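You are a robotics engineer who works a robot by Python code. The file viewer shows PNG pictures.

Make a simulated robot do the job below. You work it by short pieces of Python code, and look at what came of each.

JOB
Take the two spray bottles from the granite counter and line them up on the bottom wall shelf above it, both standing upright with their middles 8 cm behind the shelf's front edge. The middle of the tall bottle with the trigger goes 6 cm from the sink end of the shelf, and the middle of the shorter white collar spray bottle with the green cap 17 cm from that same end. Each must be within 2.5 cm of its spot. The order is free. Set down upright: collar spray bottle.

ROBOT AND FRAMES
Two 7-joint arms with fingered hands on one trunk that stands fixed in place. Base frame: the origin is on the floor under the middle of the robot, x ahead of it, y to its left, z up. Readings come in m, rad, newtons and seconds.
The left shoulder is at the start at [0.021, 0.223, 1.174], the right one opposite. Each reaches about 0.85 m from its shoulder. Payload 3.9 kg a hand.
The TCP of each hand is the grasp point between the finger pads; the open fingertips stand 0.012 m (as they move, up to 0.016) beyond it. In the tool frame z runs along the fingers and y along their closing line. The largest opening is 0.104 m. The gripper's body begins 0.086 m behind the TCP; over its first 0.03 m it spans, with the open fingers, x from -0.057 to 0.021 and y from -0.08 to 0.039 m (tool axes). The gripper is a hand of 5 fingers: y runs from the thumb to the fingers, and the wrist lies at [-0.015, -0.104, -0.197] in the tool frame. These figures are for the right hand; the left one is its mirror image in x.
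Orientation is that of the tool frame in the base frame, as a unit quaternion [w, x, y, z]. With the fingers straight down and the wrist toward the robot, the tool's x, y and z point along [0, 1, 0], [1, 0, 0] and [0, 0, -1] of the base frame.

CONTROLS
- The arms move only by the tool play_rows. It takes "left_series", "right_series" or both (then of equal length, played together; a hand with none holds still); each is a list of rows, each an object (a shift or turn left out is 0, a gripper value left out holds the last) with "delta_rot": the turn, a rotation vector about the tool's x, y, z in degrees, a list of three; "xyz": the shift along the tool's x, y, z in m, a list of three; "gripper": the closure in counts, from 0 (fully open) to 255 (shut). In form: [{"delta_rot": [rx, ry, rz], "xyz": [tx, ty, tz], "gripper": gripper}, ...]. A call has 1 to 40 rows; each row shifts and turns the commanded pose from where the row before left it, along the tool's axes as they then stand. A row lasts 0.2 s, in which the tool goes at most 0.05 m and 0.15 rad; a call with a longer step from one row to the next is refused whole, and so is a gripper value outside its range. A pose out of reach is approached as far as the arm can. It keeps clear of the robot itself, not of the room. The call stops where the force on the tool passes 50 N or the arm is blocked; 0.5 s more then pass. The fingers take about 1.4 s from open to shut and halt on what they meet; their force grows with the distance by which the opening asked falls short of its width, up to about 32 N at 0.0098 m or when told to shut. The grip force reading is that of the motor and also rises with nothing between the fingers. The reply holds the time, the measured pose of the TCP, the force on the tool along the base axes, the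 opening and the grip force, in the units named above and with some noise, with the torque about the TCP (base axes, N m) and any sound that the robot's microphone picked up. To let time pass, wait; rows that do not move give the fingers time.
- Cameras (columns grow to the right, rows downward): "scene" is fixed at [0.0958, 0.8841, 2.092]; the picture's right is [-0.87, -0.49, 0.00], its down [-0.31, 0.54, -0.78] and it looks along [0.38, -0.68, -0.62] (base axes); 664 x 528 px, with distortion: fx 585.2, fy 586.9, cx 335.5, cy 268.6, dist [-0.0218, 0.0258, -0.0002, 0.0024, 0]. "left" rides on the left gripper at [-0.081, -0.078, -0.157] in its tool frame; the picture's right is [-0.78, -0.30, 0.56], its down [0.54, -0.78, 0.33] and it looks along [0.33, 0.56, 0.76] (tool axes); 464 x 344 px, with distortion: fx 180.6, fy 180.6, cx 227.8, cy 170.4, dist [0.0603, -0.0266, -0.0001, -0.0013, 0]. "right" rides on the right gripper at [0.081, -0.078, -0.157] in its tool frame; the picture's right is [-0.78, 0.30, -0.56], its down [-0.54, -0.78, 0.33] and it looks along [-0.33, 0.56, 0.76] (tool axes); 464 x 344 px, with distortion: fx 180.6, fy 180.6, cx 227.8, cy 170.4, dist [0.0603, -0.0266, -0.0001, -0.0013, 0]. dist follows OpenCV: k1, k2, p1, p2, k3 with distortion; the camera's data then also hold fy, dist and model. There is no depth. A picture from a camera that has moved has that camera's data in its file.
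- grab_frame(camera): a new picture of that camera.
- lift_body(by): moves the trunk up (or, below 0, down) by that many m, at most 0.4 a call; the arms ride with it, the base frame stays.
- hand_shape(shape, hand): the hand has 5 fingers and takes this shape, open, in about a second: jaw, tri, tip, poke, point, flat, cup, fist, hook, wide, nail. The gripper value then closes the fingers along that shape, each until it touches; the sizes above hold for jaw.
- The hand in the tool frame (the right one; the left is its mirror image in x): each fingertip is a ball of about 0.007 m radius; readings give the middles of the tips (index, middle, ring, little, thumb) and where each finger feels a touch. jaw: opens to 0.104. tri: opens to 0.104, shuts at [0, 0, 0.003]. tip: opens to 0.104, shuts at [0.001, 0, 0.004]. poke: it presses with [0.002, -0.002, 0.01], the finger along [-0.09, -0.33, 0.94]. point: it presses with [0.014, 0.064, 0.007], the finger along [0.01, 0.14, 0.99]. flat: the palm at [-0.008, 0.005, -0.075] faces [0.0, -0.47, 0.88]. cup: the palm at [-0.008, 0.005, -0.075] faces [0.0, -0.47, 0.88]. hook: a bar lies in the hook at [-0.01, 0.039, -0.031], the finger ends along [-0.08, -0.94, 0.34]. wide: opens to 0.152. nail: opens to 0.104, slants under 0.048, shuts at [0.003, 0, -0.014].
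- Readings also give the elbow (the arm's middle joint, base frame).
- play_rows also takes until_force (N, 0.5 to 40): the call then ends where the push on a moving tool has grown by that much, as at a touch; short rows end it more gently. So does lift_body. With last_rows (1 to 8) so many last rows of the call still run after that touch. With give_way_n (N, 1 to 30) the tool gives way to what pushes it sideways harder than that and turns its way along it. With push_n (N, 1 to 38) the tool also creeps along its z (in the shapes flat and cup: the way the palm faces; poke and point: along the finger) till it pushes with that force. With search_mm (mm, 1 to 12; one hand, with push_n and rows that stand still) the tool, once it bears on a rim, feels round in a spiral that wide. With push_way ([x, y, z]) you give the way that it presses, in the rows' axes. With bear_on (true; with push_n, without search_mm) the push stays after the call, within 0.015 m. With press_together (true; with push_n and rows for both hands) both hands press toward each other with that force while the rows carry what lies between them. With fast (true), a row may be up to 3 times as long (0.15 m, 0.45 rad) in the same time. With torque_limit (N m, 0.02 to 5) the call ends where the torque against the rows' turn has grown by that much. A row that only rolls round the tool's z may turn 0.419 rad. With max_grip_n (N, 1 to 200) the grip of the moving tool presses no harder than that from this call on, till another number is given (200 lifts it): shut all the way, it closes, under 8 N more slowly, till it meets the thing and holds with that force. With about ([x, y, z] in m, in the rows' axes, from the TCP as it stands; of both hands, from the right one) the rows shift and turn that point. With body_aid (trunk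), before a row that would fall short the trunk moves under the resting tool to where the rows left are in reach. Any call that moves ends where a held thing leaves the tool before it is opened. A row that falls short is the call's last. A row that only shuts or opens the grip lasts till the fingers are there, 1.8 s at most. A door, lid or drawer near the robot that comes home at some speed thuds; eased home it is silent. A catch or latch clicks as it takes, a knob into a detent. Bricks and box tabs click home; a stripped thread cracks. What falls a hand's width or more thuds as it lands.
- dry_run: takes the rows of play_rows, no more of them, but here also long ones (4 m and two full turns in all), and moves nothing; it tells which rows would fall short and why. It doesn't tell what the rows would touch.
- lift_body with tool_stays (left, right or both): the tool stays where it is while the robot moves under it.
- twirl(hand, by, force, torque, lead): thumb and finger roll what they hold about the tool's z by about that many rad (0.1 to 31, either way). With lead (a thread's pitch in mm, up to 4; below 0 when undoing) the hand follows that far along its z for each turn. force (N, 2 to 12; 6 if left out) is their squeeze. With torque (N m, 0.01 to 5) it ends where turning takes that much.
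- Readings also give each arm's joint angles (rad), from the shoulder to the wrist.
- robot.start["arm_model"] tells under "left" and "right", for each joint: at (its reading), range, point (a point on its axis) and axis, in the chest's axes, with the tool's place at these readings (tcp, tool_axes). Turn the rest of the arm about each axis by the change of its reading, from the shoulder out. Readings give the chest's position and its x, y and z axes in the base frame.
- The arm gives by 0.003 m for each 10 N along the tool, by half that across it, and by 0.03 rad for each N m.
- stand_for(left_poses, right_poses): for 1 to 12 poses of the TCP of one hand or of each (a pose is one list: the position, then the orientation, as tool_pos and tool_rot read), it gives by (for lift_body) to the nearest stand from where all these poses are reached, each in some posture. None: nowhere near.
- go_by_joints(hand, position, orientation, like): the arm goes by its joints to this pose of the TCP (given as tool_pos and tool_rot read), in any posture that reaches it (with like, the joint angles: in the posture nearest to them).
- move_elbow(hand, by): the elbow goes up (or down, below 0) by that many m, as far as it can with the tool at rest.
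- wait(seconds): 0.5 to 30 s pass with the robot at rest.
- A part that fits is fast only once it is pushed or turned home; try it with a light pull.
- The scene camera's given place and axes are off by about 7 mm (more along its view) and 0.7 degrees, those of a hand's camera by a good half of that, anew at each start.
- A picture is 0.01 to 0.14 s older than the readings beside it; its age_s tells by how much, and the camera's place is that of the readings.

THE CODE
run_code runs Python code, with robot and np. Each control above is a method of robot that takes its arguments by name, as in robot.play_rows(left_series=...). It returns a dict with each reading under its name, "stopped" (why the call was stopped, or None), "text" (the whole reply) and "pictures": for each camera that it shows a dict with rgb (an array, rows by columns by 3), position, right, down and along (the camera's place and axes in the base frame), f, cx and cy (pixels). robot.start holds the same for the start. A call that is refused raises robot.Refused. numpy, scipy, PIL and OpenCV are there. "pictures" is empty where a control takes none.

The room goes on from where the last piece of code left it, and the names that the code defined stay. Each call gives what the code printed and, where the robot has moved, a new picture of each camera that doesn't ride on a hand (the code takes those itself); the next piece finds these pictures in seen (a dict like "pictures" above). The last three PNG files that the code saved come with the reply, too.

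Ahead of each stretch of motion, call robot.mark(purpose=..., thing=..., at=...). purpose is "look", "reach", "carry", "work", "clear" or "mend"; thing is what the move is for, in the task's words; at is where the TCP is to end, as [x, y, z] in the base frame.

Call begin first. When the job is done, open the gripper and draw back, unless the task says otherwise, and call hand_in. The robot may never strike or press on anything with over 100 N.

Request:
begin()

```text
The code runs in /workdir/runs/start0.
clock: 0.0
left_tool_pos: [0.4759, 0.224, 1.3843]
left_tool_rot: [0.0, 0.707, 0.707, -0.001]
left_ft_force: [0.8, 0.6, 0.2]
left_wrist_torque: [0.01, -0.03, 0.0]
left_finger_gap: 0.1035
left_gripper_force: 0.0
left_shape: jaw
left_fingertips: [[-0.0064, 0.0577, 0.0025], [0.0112, 0.0601, 0.0043], [0.0276, 0.0596, 0.0006], [0.0427, 0.0569, -0.0193], [-0.0007, -0.0588, 0.0019]]
left_joint angles: [2.22, 0.565, -1.096, 1.23, 1.379, -1.988, 0.62]
left_elbow: [0.2474, 0.3846, 1.3443]
right_tool_pos: [0.4663, -0.1074, 1.3849]
right_tool_rot: [0.0, 0.708, 0.706, -0.001]
right_ft_force: [0.1, -0.8, -0.1]
right_wrist_torque: [0.0, 0.03, 0.0]
right_finger_gap: 0.1037
right_gripper_force: 0.0
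right_shape: jaw
right_fingertips: [[0.006, 0.0576, 0.0033], [-0.0106, 0.0592, 0.0046], [-0.028, 0.0589, 0.0004], [-0.0433, 0.0571, -0.0192], [0.0001, -0.0591, 0.0022]]
right_joint angles: [2.498, 0.396, -1.581, 1.213, -1.389, 1.726, -2.311]
right_elbow: [0.2149, -0.3316, 1.4142]
trunk travel left (down, up): [-0.289, 0.102]
chest position: [-0.0177, 0.0012, 1.174]
chest axes: [[0.9992, 0.0, -0.0403], [0.0, 1.0, -0.0005], [0.0403, 0.0005, 0.9992]]
at 0 s; pictures: scene
```

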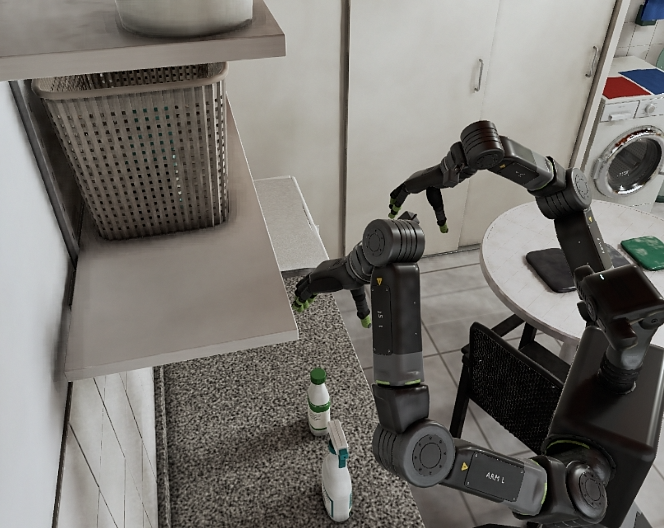

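```python
from PIL import Image
import cv2, json
print(robot.start.keys())
print(robot.start['arm_model'])
P={}
for c in ['scene','left','right']:
    r=robot.grab_frame(camera=c)
    p=r['pictures'][c]; P[c]=p
    print(c,{k:v for k,v in p.items() if k!='rgb'})
    im=Image.fromarray(p['rgb']); im.resize((im.width*2,im.height*2),Image.LANCZOS).save(c+'0.png')
```

```text
dict_keys(['stopped', 'text', 'clock', 'left_tool_pos', 'left_tool_rot', 'left_ft_force', 'left_wrist_torque', 'left_finger_gap', 'left_gripper_force', 'left_shape', 'left_fingertips', 'left_joint angles', 'left_elbow', 'right_tool_pos', 'right_tool_rot', 'right_ft_force', 'right_wrist_torque', 'right_finger_gap', 'right_gripper_force', 'right_shape', 'right_fingertips', 'right_joint angles', 'right_elbow', 'trunk travel left (down, up)', 'chest position', 'chest axes', 'pictures', 'arm_model'])
{'left': {'at': [2.22058, 0.56496, -1.09537, 1.23011, 1.37864, -1.98845, 0.61889], 'range': [[-1.15192, 2.96706], [-0.40143, 2.56563], [-2.56563, 2.56563], [0.03491, 2.51327], [-2.86234, 2.86234], [-2.00713, 2.00713], [-3.00197, 3.00197]], 'point': [[0.0386, 0.153, 0.0007], [0.0386, 0.2225, 0.0007], [0.1046, 0.2751, 0.051], [0.2607, 0.3827, 0.1815], [0.3037, 0.3466, 0.2628], [0.3695, 0.2378, 0.4244], [0.4043, 0.2378, 0.3818]], 'axis': [[0.0, -1.0, -0.0005], [-0.6059, -0.0004, 0.7955], [-0.6719, -0.5351, -0.5121], [0.7337, -0.3864, -0.559], [-0.32, 0.5292, -0.7858], [-0.4483, -0.8153, -0.3665], [-0.6331, 0.0001, 0.7741]], 'slides': [False, False, False, False, False, False, False], 'tcp': [0.4817, 0.2227, 0.2315], 'tool_axes': [[-0.001, 1.0, -0.001], [0.9992, 0.001, 0.0398], [0.0398, -0.0009, -0.9992]]}, 'right': {'at': [2.49722, 0.39654, -1.58109, 1.213, -1.38998, 1.72543, -2.31064], 'range': [[-1.15192, 2.96706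], [-0.40143, 2.56563], [-2.56563, 2.56563], [0.03491, 2.51327], [-2.86234, 2.86234], [-2.00713, 2.00713], [-3.00197, 3.00197]], 'point': [[0.0386, -0.1541, 0.0005], [0.0386, -0.2236, 0.0005], [0.093, -0.2616, 0.073], [0.2246, -0.3318, 0.2483], [0.2738, -0.2751, 0.3125], [0.3599, -0.1253, 0.424], [0.3947, -0.1253, 0.3815]], 'axis': [[0.0, -1.0, -0.0005], [0.8002, 0.0003, -0.5998], [0.5532, -0.3866, 0.7379], [-0.7977, 0.0092, 0.6029], [0.4185, 0.7284, 0.5425], [-0.5706, 0.6756, -0.4669], [0.6337, 0.0006, -0.7736]], 'slides': [False, False, False, False, False, False, False], 'tcp': [0.4722, -0.1101, 0.2312], 'tool_axes': [[0.0011, 1.0, 0.0017], [0.9992, -0.0012, 0.0406], [0.0406, 0.0016, -0.9992]]}}
scene {'position': array([0.0958, 0.8841, 2.092 ]), 'right': array([-0.871 , -0.4914,  0.    ]), 'down': array([-0.306 ,  0.5424, -0.7824]), 'along': array([ 0.3845, -0.6815, -0.6228]), 'f': 585.2, 'cx': 335.5, 'cy': 268.6, 'fy': 586.9, 'dist': array([-0.0218,  0.0258, -0.0002,  0.0024,  0.    ]), 'model': 'radial', 'age_s': 0.09}
left {'position': array([0.3987, 0.1438, 1.5422]), 'right': array([-0.2948, -0.778 , -0.5548]), 'down': array([-0.7786,  0.5322, -0.3326]), 'along': array([ 0.554 ,  0.3339, -0.7627]), 'f': 180.6, 'cx': 227.8, 'cy': 170.4, 'fy': 180.6, 'dist': array([ 0.0603, -0.0266, -0.0001, -0.0013,  0.    ]), 'model': 'radial', 'age_s': 0.043}
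right {'position': array([ 0.3873, -0.0267,  1.5436]), 'right': array([ 0.2973, -0.7764,  0.5557]), 'down': array([-0.7769, -0.5351, -0.332 ]), 'along': array([ 0.5551, -0.333 , -0.7622]), 'f': 180.6, 'cx': 227.8, 'cy': 170.4, 'fy': 180.6, 'dist': array([ 0.0603, -0.0266, -0.0001, -0.0013,  0.    ]), 'model': 'radial', 'age_s': 0.047}
at 0 s; pictures: scene0.png, left0.png, right0.png
```

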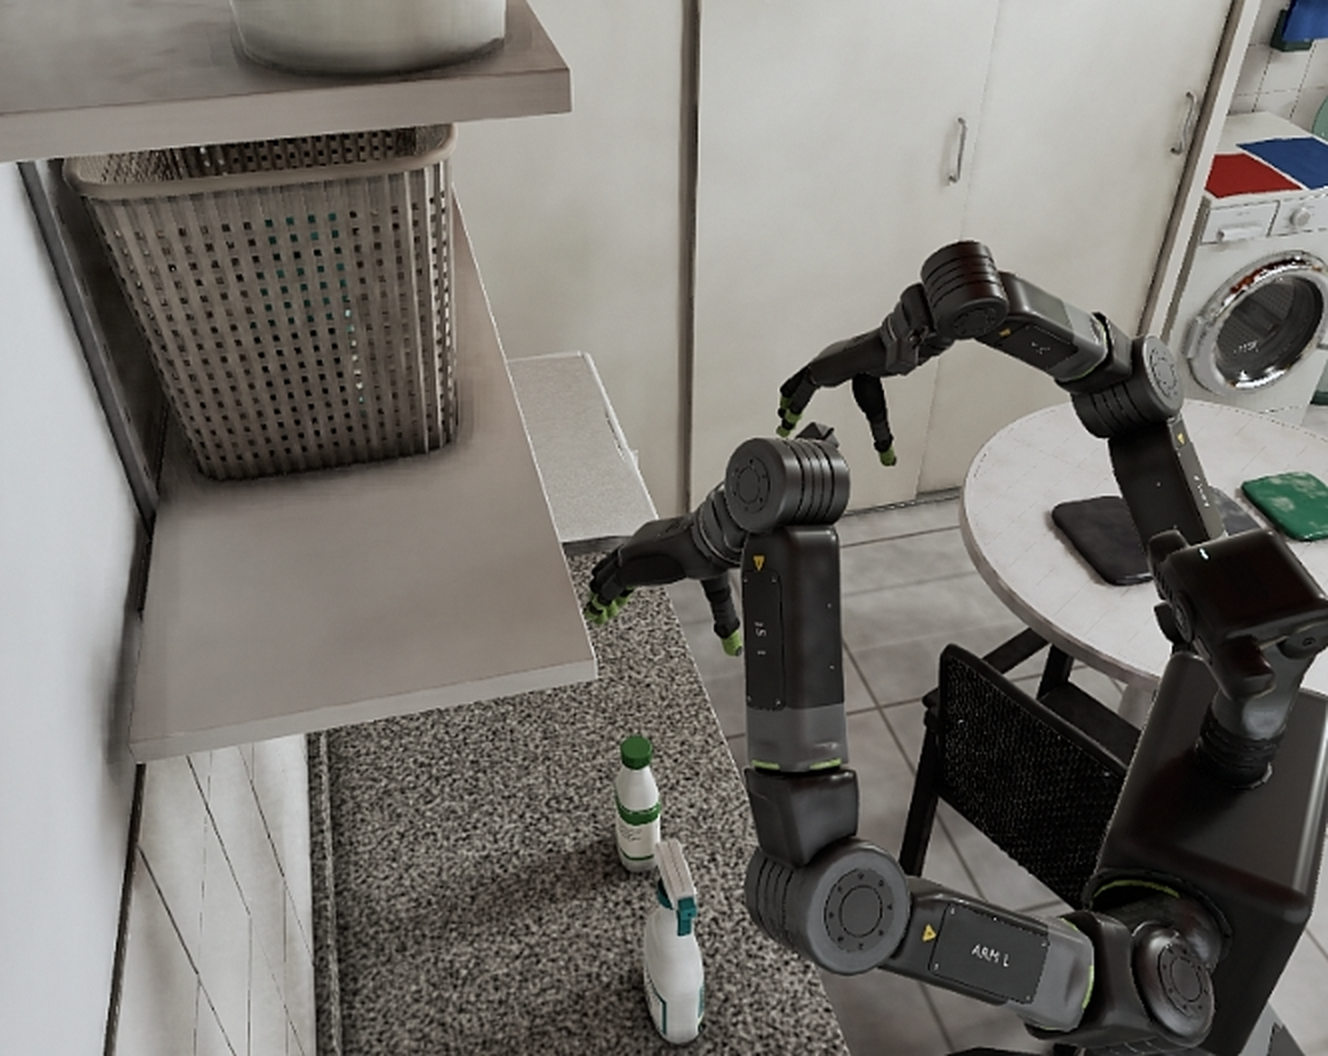

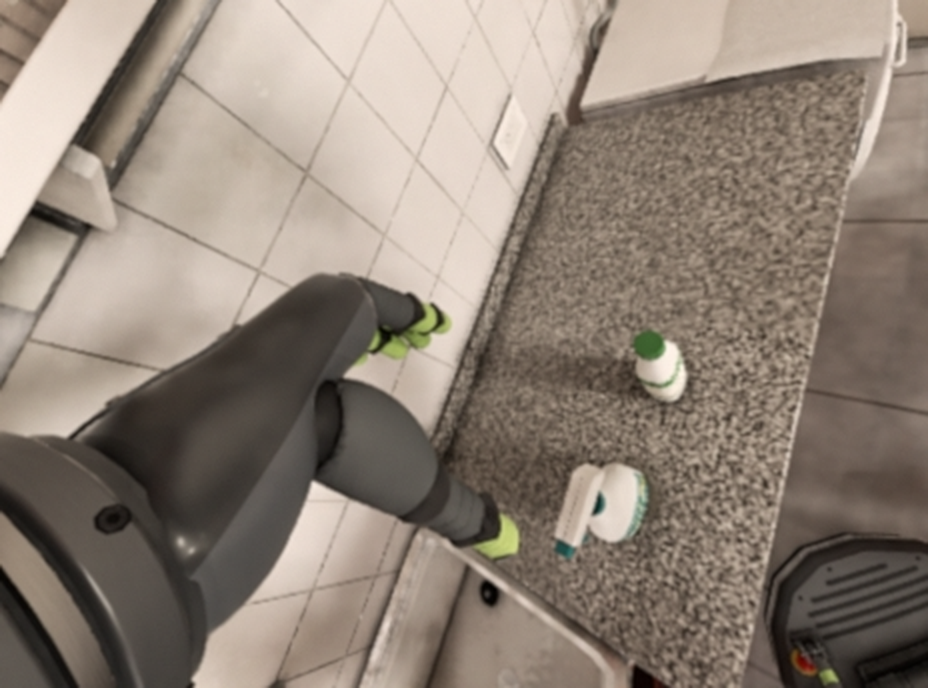

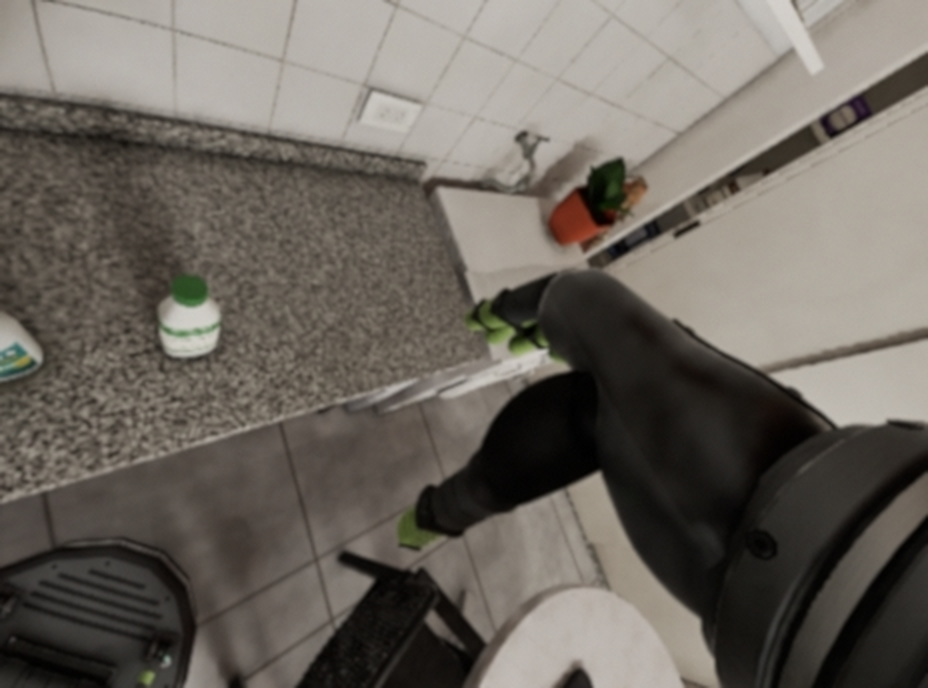

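```python
from scipy.spatial.transform import Rotation as Rot
from PIL import ImageDraw
def KD(p):
    return np.array([[p['f'],0,p['cx']],[0,p.get('fy',p['f']),p['cy']],[0,0,1.]]),np.array(p['dist'],float)
def CR(p):
    M=np.array([p['right'],p['down'],p['along']],float).T
    u,s,vt=np.linalg.svd(M); return u@vt
def ray(p,uv):
    K,D=KD(p)
    n=cv2.undistortPointsIter(np.array([[uv]],float),K,D,None,None,(3,100,1e-9))[0,0]
    d=CR(p)@np.array([n[0],n[1],1.]); return np.array(p['position'],float),d/np.linalg.norm(d)
def proj(p,X):
    K,D=KD(p); X=np.atleast_2d(np.array(X,float))
    Xc=(X-p['position'])@CR(p)
    return cv2.projectPoints(Xc,np.zeros(3),np.zeros(3),K,D)[0][:,0]
def hit(p,uv,val,ax=2):
    o,d=ray(p,uv); return o+d*(val-o[ax])/d[ax]
def tri(obs):
    A=np.zeros((3,3));b=np.zeros(3);rs=[]
    for p,uv in obs:
        o,d=ray(p,uv);M=np.eye(3)-np.outer(d,d);A+=M;b+=M@o;rs.append((o,M))
    X=np.linalg.solve(A,b); return X,[round(float(np.linalg.norm(M@(X-o))),4) for o,M in rs]
def crop(p,box,s,name,pts=None,step=10):
    im=Image.fromarray(p['rgb']).crop(box); im=im.resize((im.width*s,im.height*s),Image.BICUBIC)
    d=ImageDraw.Draw(im)
    for u in range((box[0]//step+1)*step,box[2],step):
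        x=(u-box[0]+.5)*s; d.line([(x,0),(x,8)],fill=(255,255,0)); d.text((x+2,8),str(u),fill=(255,255,0))
    for v in range((box[1]//step+1)*step,box[3],step):
        y=(v-box[1]+.5)*s; d.line([(0,y),(8,y)],fill=(255,255,0)); d.text((10,y-5),str(v),fill=(255,255,0))
    if pts is not None:
        for u,v in pts:
            x=(u-box[0]+.5)*s;y=(v-box[1]+.5)*s; d.ellipse([x-2,y-2,x+2,y+2],fill=(255,0,0))
    im.save(name)
crop(P['scene'],(280,355,390,528),6,'a.png')
crop(P['left'],(260,150,370,295),7,'b.png')
crop(P['right'],(0,120,130,210),7,'c.png')
np.set_printoptions(precision=4,suppress=True)
```

```text
at 0 s; pictures: a.png, b.png, c.png
```

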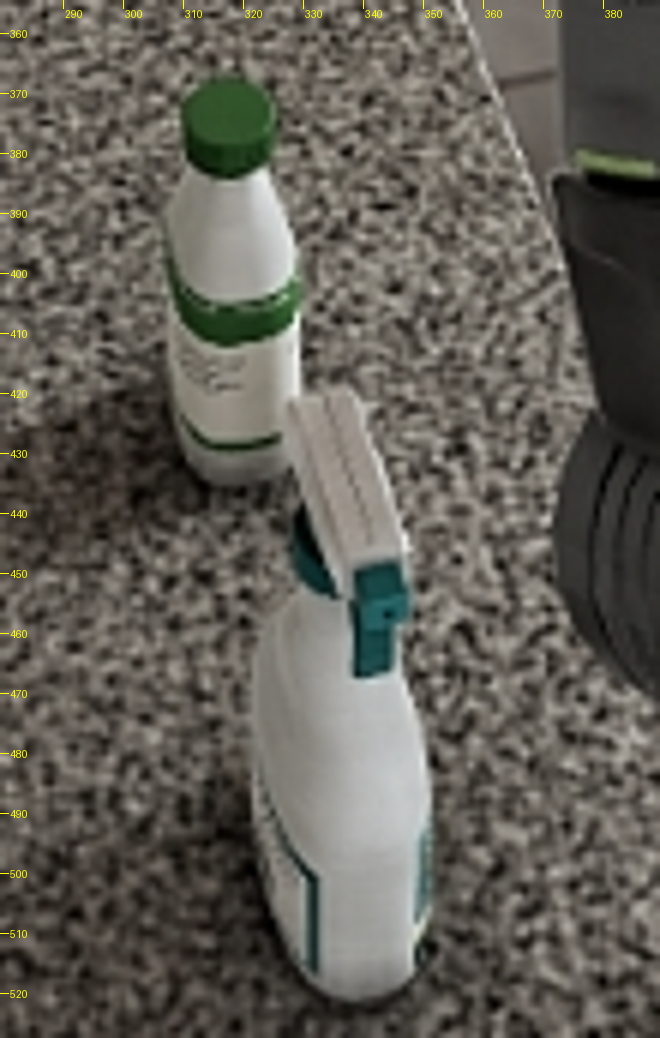

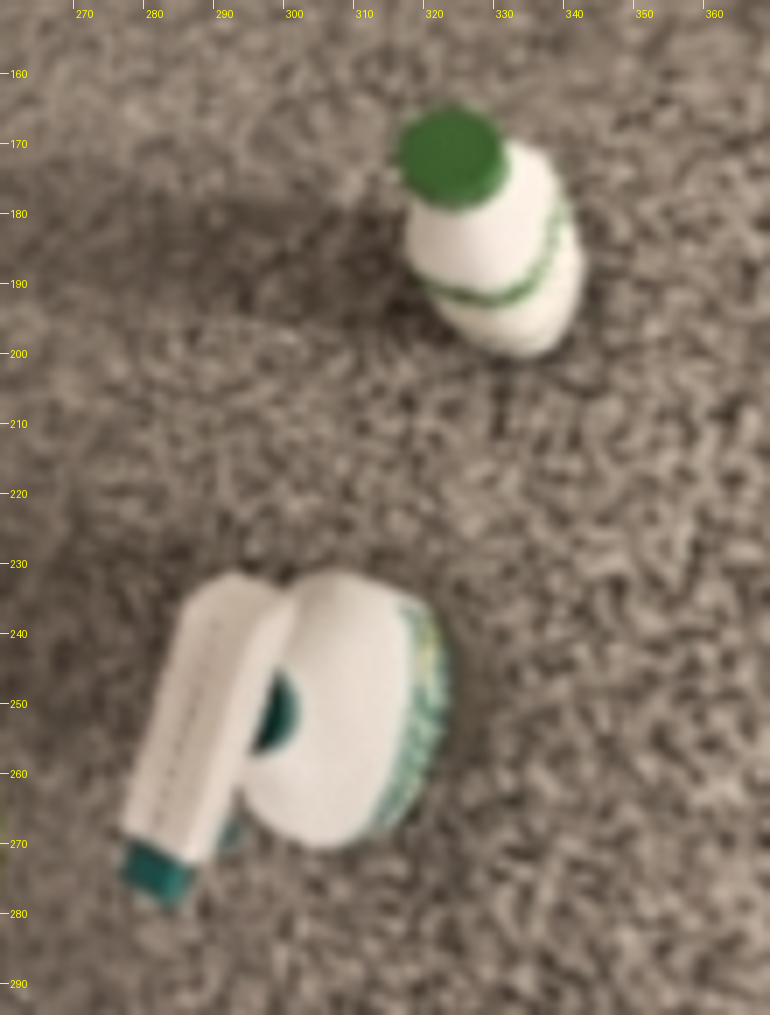

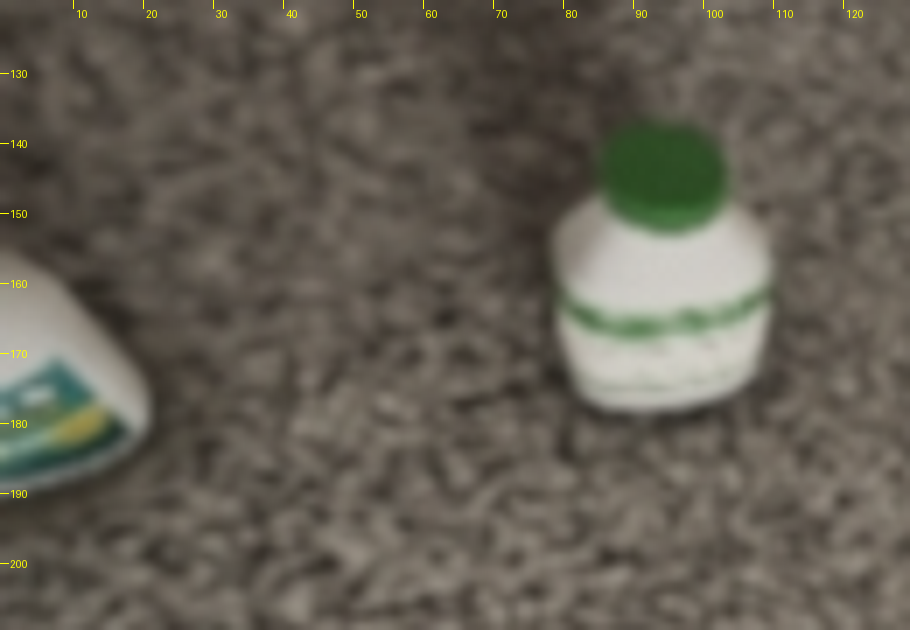

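```python
S,L,Rr=P['scene'],P['left'],P['right']
print('cap top',tri([(S,(317.5,373)),(L,(323.7,171.3)),(Rr,(94.3,143.3))]))
print(tri([(S,(317.5,373)),(L,(323.7,171.3))]),tri([(L,(323.7,171.3)),(Rr,(94.3,143.3))]))
print('nozzle/head front top',tri([(S,(342,448)),(L,(282,270.5))]))
print('head rear top',tri([(S,(333.3,421)),(L,(290.5,235))]))
print('nozzle tip',tri([(S,(344.3,456.5)),(L,(281.5,277))]))
# fingertips check
def pose(r,h): 
    q=r[h+'_tool_rot']; return np.array(r[h+'_tool_pos']),Rot.from_quat([q[1],q[2],q[3],q[0]]).as_matrix()
st=robot.start
pts=[]
for h in ['left','right']:
    p_,R_=pose(st,h); T=p_+np.array(st[h+'_fingertips'])@R_.T
    pts+=list(proj(S,T))
crop(S,(270,170,470,340),6,'a.png',pts)
crop(S,(40,150,340,400),4,'b.png',step=20)
crop(L,(0,0,140,170),6,'c.png')
```

```text
cap top (array([0.5839, 0.1083, 1.0533]), [0.0018, 0.003, 0.0037])
(array([0.5802, 0.111 , 1.0578]), [0.0001, 0.0001]) (array([0.5886, 0.1097, 1.0434]), [0.0028, 0.0028])
nozzle/head front top (array([0.4147, 0.2951, 1.1162]), [0.0007, 0.0007])
head rear top (array([0.4661, 0.2453, 1.1112]), [0.0042, 0.0042])
nozzle tip (array([0.4045, 0.3047, 1.108 ]), [0.0009, 0.0009])
at 0 s; pictures: a.png, b.png, c.png
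```

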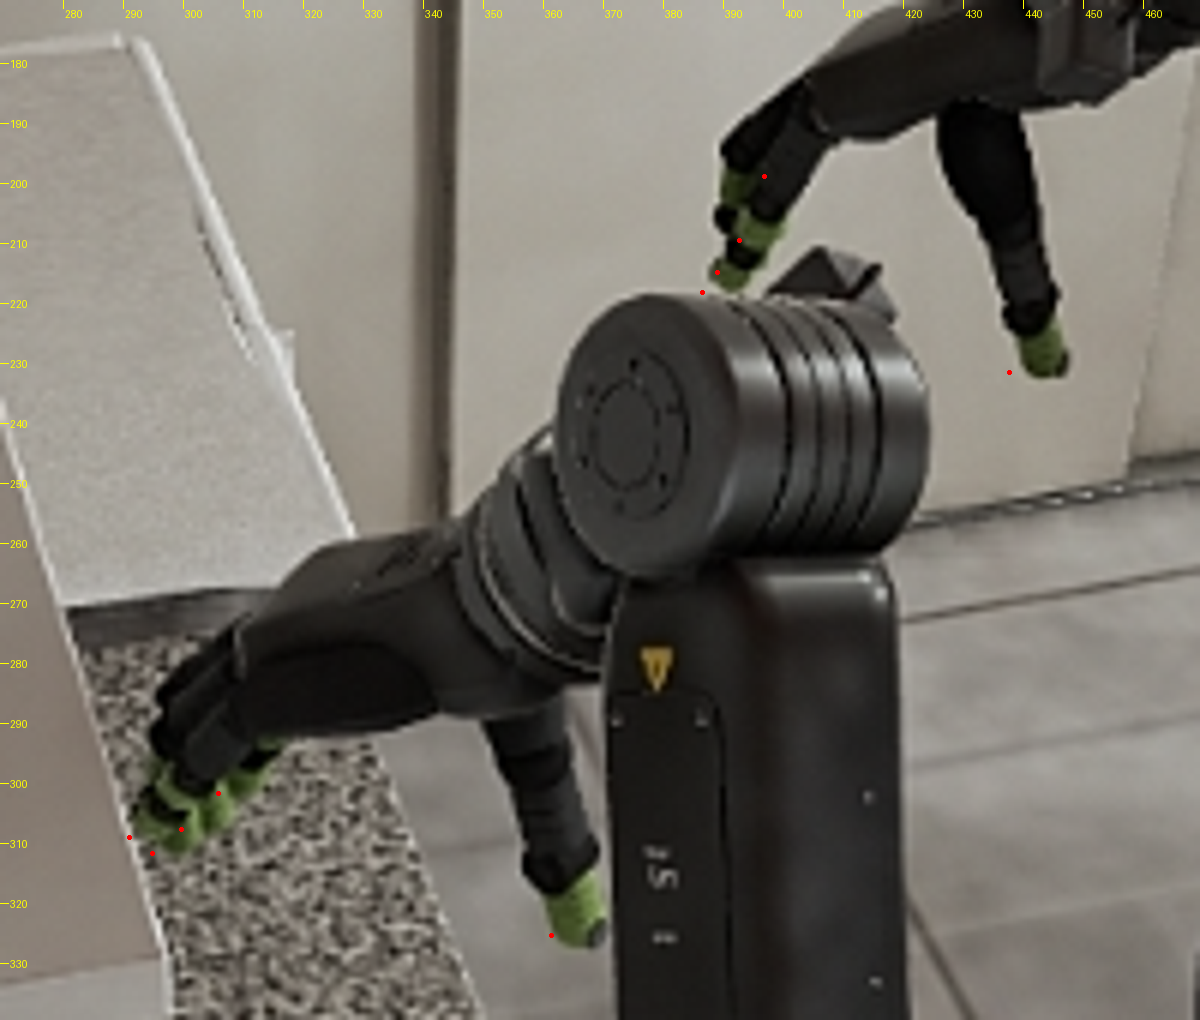

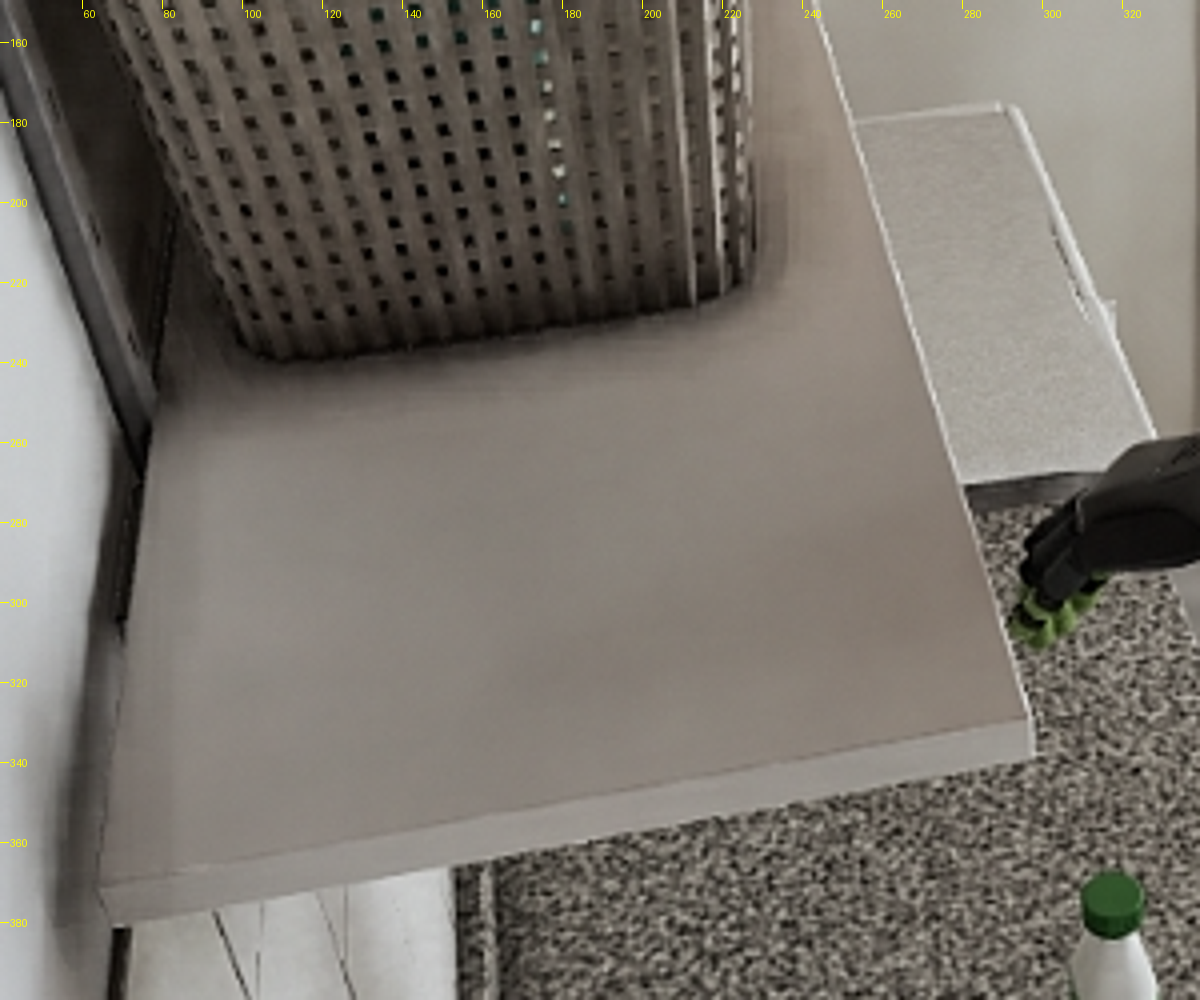

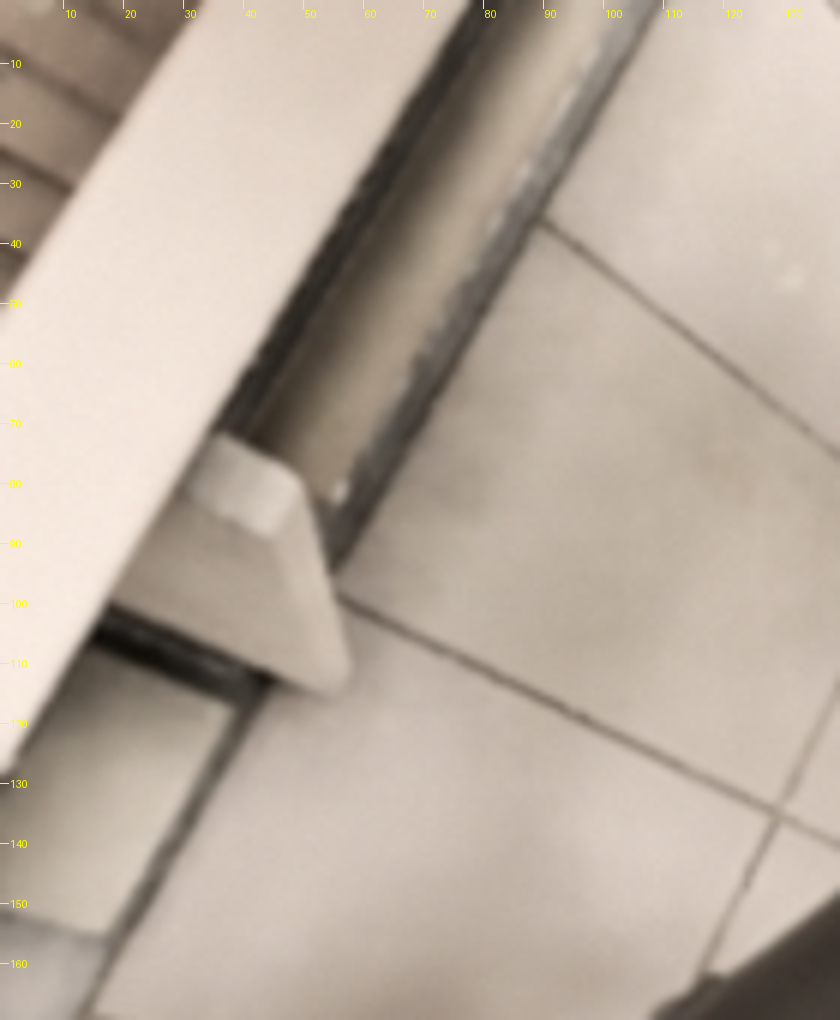

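```python
for z in [1.40,1.45,1.5,1.55]:
    a=hit(S,(297,329.5),z);b=hit(S,(245,158),z);c=hit(S,(64.5,370.5),z)
    print(z,a,b,c,np.degrees(np.arctan2(*(a-b)[1::-1])),np.degrees(np.arctan2(*(c-a)[1::-1])),np.linalg.norm(c-a))
def plane(p,u1,u2):
    o,d1=ray(p,u1);_,d2=ray(p,u2);n=np.cross(d1,d2);n/=np.linalg.norm(n);return o,n
def hitp(p,uv,pl):
    o,d=ray(p,uv);return o+d*((pl[0]-o)@pl[1])/(d@pl[1])
top=plane(L,(32,0),(0,50));bot=plane(L,(77,0),(0,128))
print(top,bot)
for uv in [(297,329.5),(245,158)]: print(hitp(S,uv,top),hitp(S,uv,bot))
print(hitp(S,(298,338.5),bot))
crop(S,(0,0,330,180),4,'a.png',step=20)
crop(S,(270,300,320,350),16,'b.png',step=5)
crop(Rr,(300,0,464,110),6,'c.png')
```

```text
1.4 [0.4989 0.3015 1.4   ] [ 0.9368 -0.1467  1.4   ] [0.7676 0.5584 1.4   ] 134.3352847416654 43.718242809020325 0.3718472988336672
1.45 [0.4697 0.3436 1.45  ] [ 0.876  -0.0722  1.45  ] [0.7191 0.582  1.45  ] 134.3352847416654 43.71824280902032 0.3449797194381708
1.5 [0.4406 0.3857 1.5   ] [0.8152 0.0022 1.5   ] [0.6705 0.6055 1.5   ] 134.33528474166542 43.71824280902032 0.31811214004267474
1.55 [0.4115 0.4278 1.55  ] [0.7545 0.0767 1.55  ] [0.622 0.629 1.55 ] 134.33528474166542 43.71824280902032 0.29124456064717846
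(array([0.3987, 0.1438, 1.5422]), array([-0.063 , -0.052 ,  0.9967])) (array([0.3987, 0.1438, 1.5422]), array([0.0068, 0.0029, 1.    ]))
[0.4069 0.4344 1.5579] [0.4166 0.4204 1.5413]
[0.7409 0.0934 1.5612] [0.7667 0.0617 1.5399]
[0.4064 0.434  1.5413]
at 0 s; pictures: a.png, b.png, c.png
```

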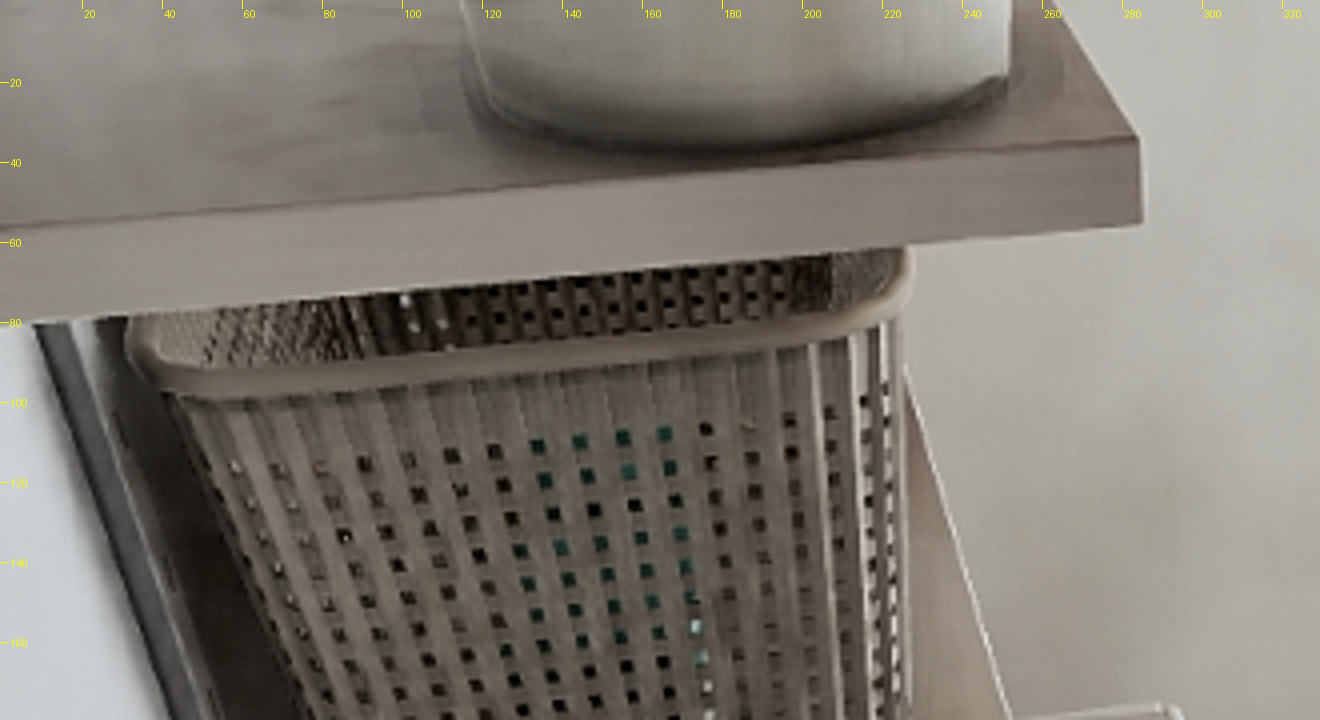

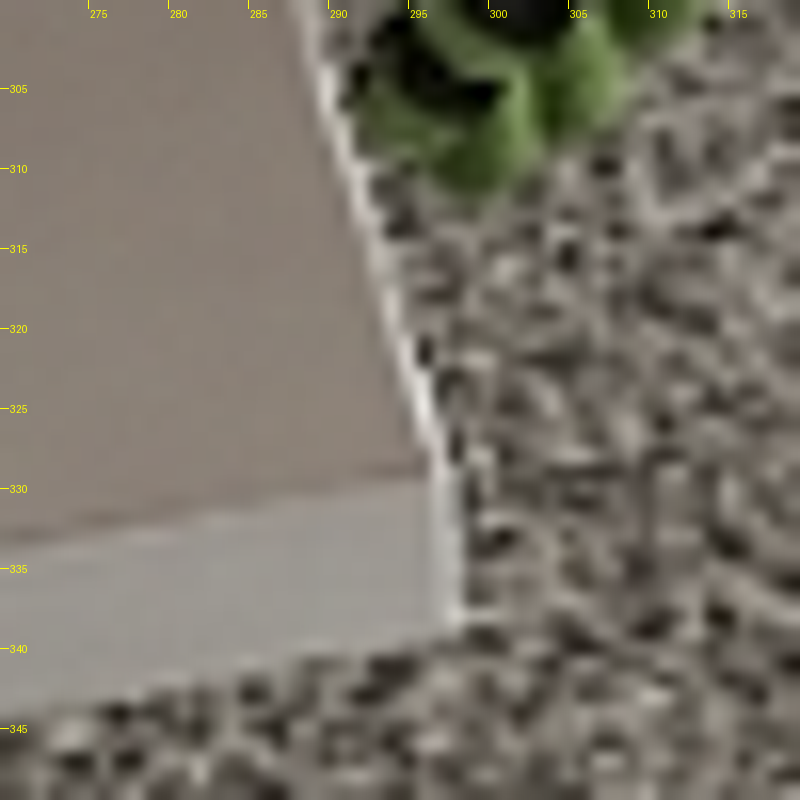

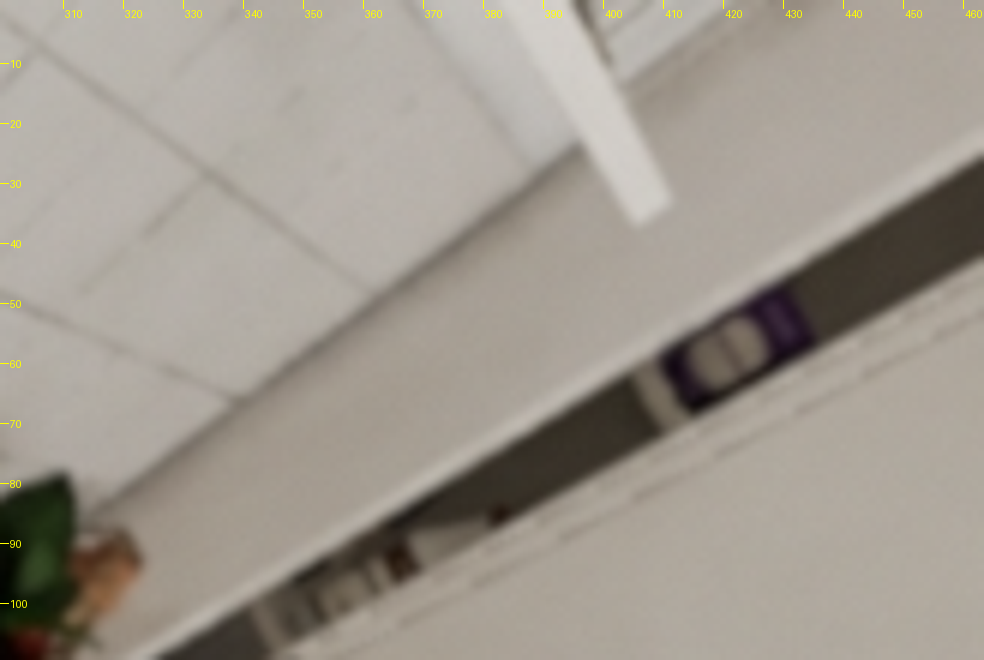

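```python
def subedge(p,a,b,n=25,w=4,chan=None):
    # strongest brightness step across the line a-b
    from scipy.ndimage import map_coordinates,gaussian_filter
    g=p['rgb'].astype(float).mean(2) if chan is None else chan
    a=np.array(a,float);b=np.array(b,float);t=(b-a)/np.linalg.norm(b-a);nn=np.array([-t[1],t[0]])
    out=[]
    for s in np.linspace(0,1,n):
        c=a+(b-a)*s;ks=np.arange(-w,w+.01,.1)
        pr=np.mean([map_coordinates(g,[(c+t*j)[1]+ks*nn[1],(c+t*j)[0]+ks*nn[0]],order=3,mode='nearest') for j in (-2,-1,0,1,2)],0)
        k=np.argmax(abs(np.gradient(pr)));out.append(c+ks[k]*nn)
    return np.array(out)
crop(L,(330,0,464,344),4,'a.png',step=10)
crop(Rr,(0,40,270,260),4,'b.png',step=10)
crop(S,(320,260,450,528),4,'c.png',step=10)
C0=np.array([0.407,0.434,1.558]);U=np.array([0.699,-0.715,0]);N=np.array([0.715,0.699,0])
def sh(X): X=np.array(X)-C0; return np.array([X@U,X@N,X[2]])
for uv in [(110,238),(160,233),(212,226),(227,217)]: print('basket',sh(hit(S,uv,1.558)))
for uv in [(284,34),(285,55)]:
    print([ (z,sh(hit(S,uv,z))[:2]) for z in (1.82,1.85,1.88,1.91)])
```

```text
basket [0.275  0.2431 0.    ]
basket [0.2685 0.1661 0.    ]
basket [0.2668 0.0839 0.    ]
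basket [0.2867 0.0574 0.    ]
[(1.82, array([ 0.3585, -0.0664])), (1.85, array([ 0.2595, -0.0489])), (1.88, array([ 0.1604, -0.0314])), (1.91, array([ 0.0614, -0.0139]))]
[(1.82, array([ 0.2656, -0.0499])), (1.85, array([ 0.1768, -0.0342])), (1.88, array([ 0.088 , -0.0185])), (1.91, array([-0.0008, -0.0029]))]
at 0 s; pictures: a.png, b.png, c.png
```

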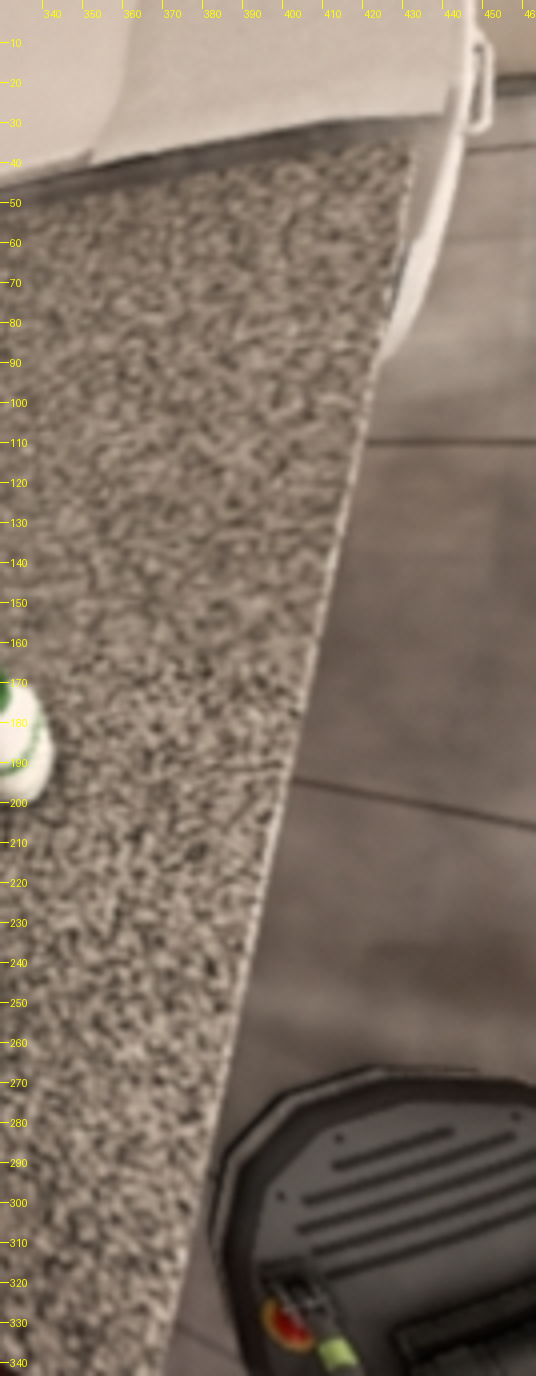

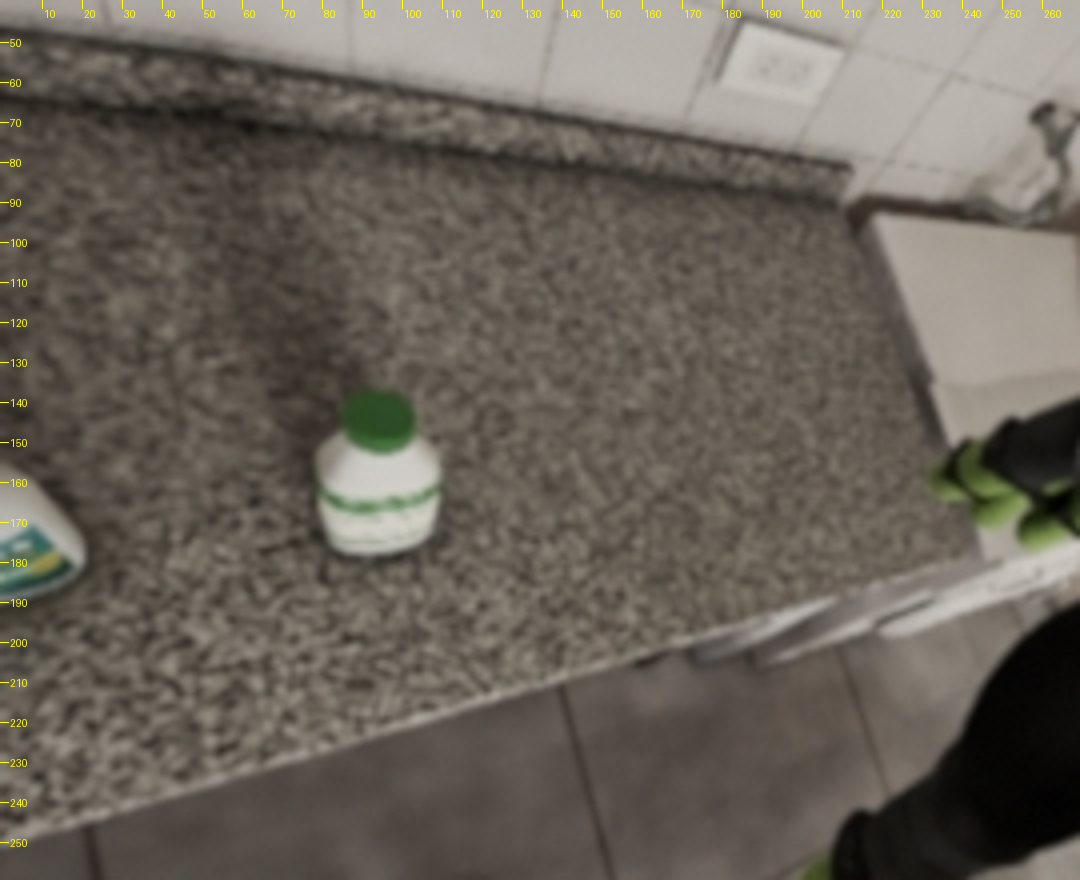

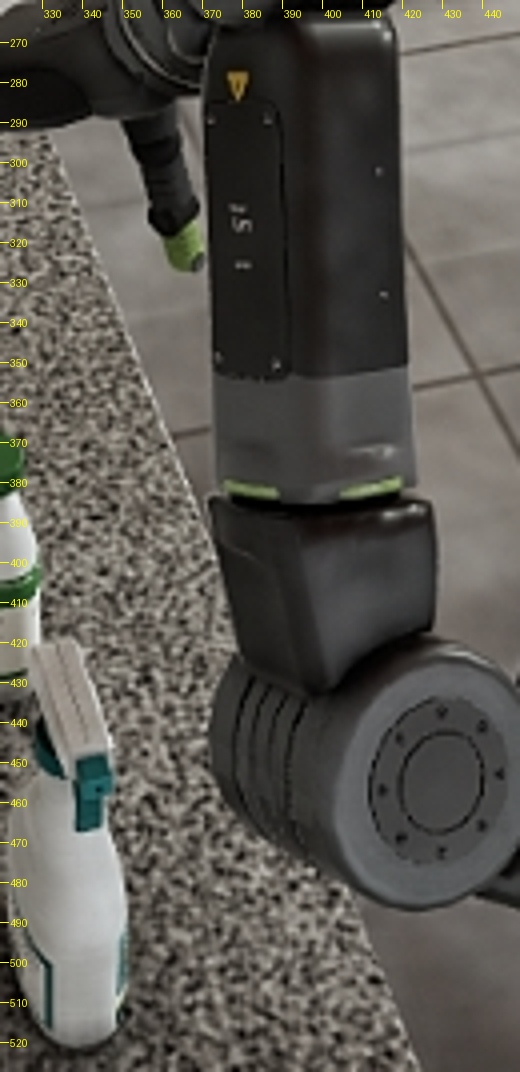

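```python
TIPS_R=np.array([[0.006,0.059,0.003],[-0.011,0.059,0.004],[-0.028,0.06,0],[-0.043,0.057,-0.019],[0,-0.06,0.002]])
TIPS={'right':TIPS_R,'left':TIPS_R*[-1,1,1]}
for h,p,box,nm in [('left',L,(165,135,285,295),'a.png'),('right',Rr,(180,135,300,295),'b.png')]:
    p_,R_=pose(st,h);T=p_+TIPS[h]@R_.T
    uv=proj(p,T);print(h,uv,180.6*0.007/np.linalg.norm(T-p['position'],axis=1))
    crop(p,box,6,nm,uv)
crop(L,(190,20,320,344),4,'c.png')
```

```text
left [[220.8538 159.8526]
 [211.0759 167.5406]
 [199.0473 172.9782]
 [180.025  176.3896]
 [252.2913 265.9075]] [5.6555 5.4857 5.3661 5.5156 7.0377]
right [[235.2307 159.6028]
 [244.9027 167.2897]
 [256.8091 172.7404]
 [275.6156 176.138 ]
 [203.5508 264.0672]] [5.6073 5.4419 5.3255 5.4745 6.9971]
at 0 s; pictures: a.png, b.png, c.png
```

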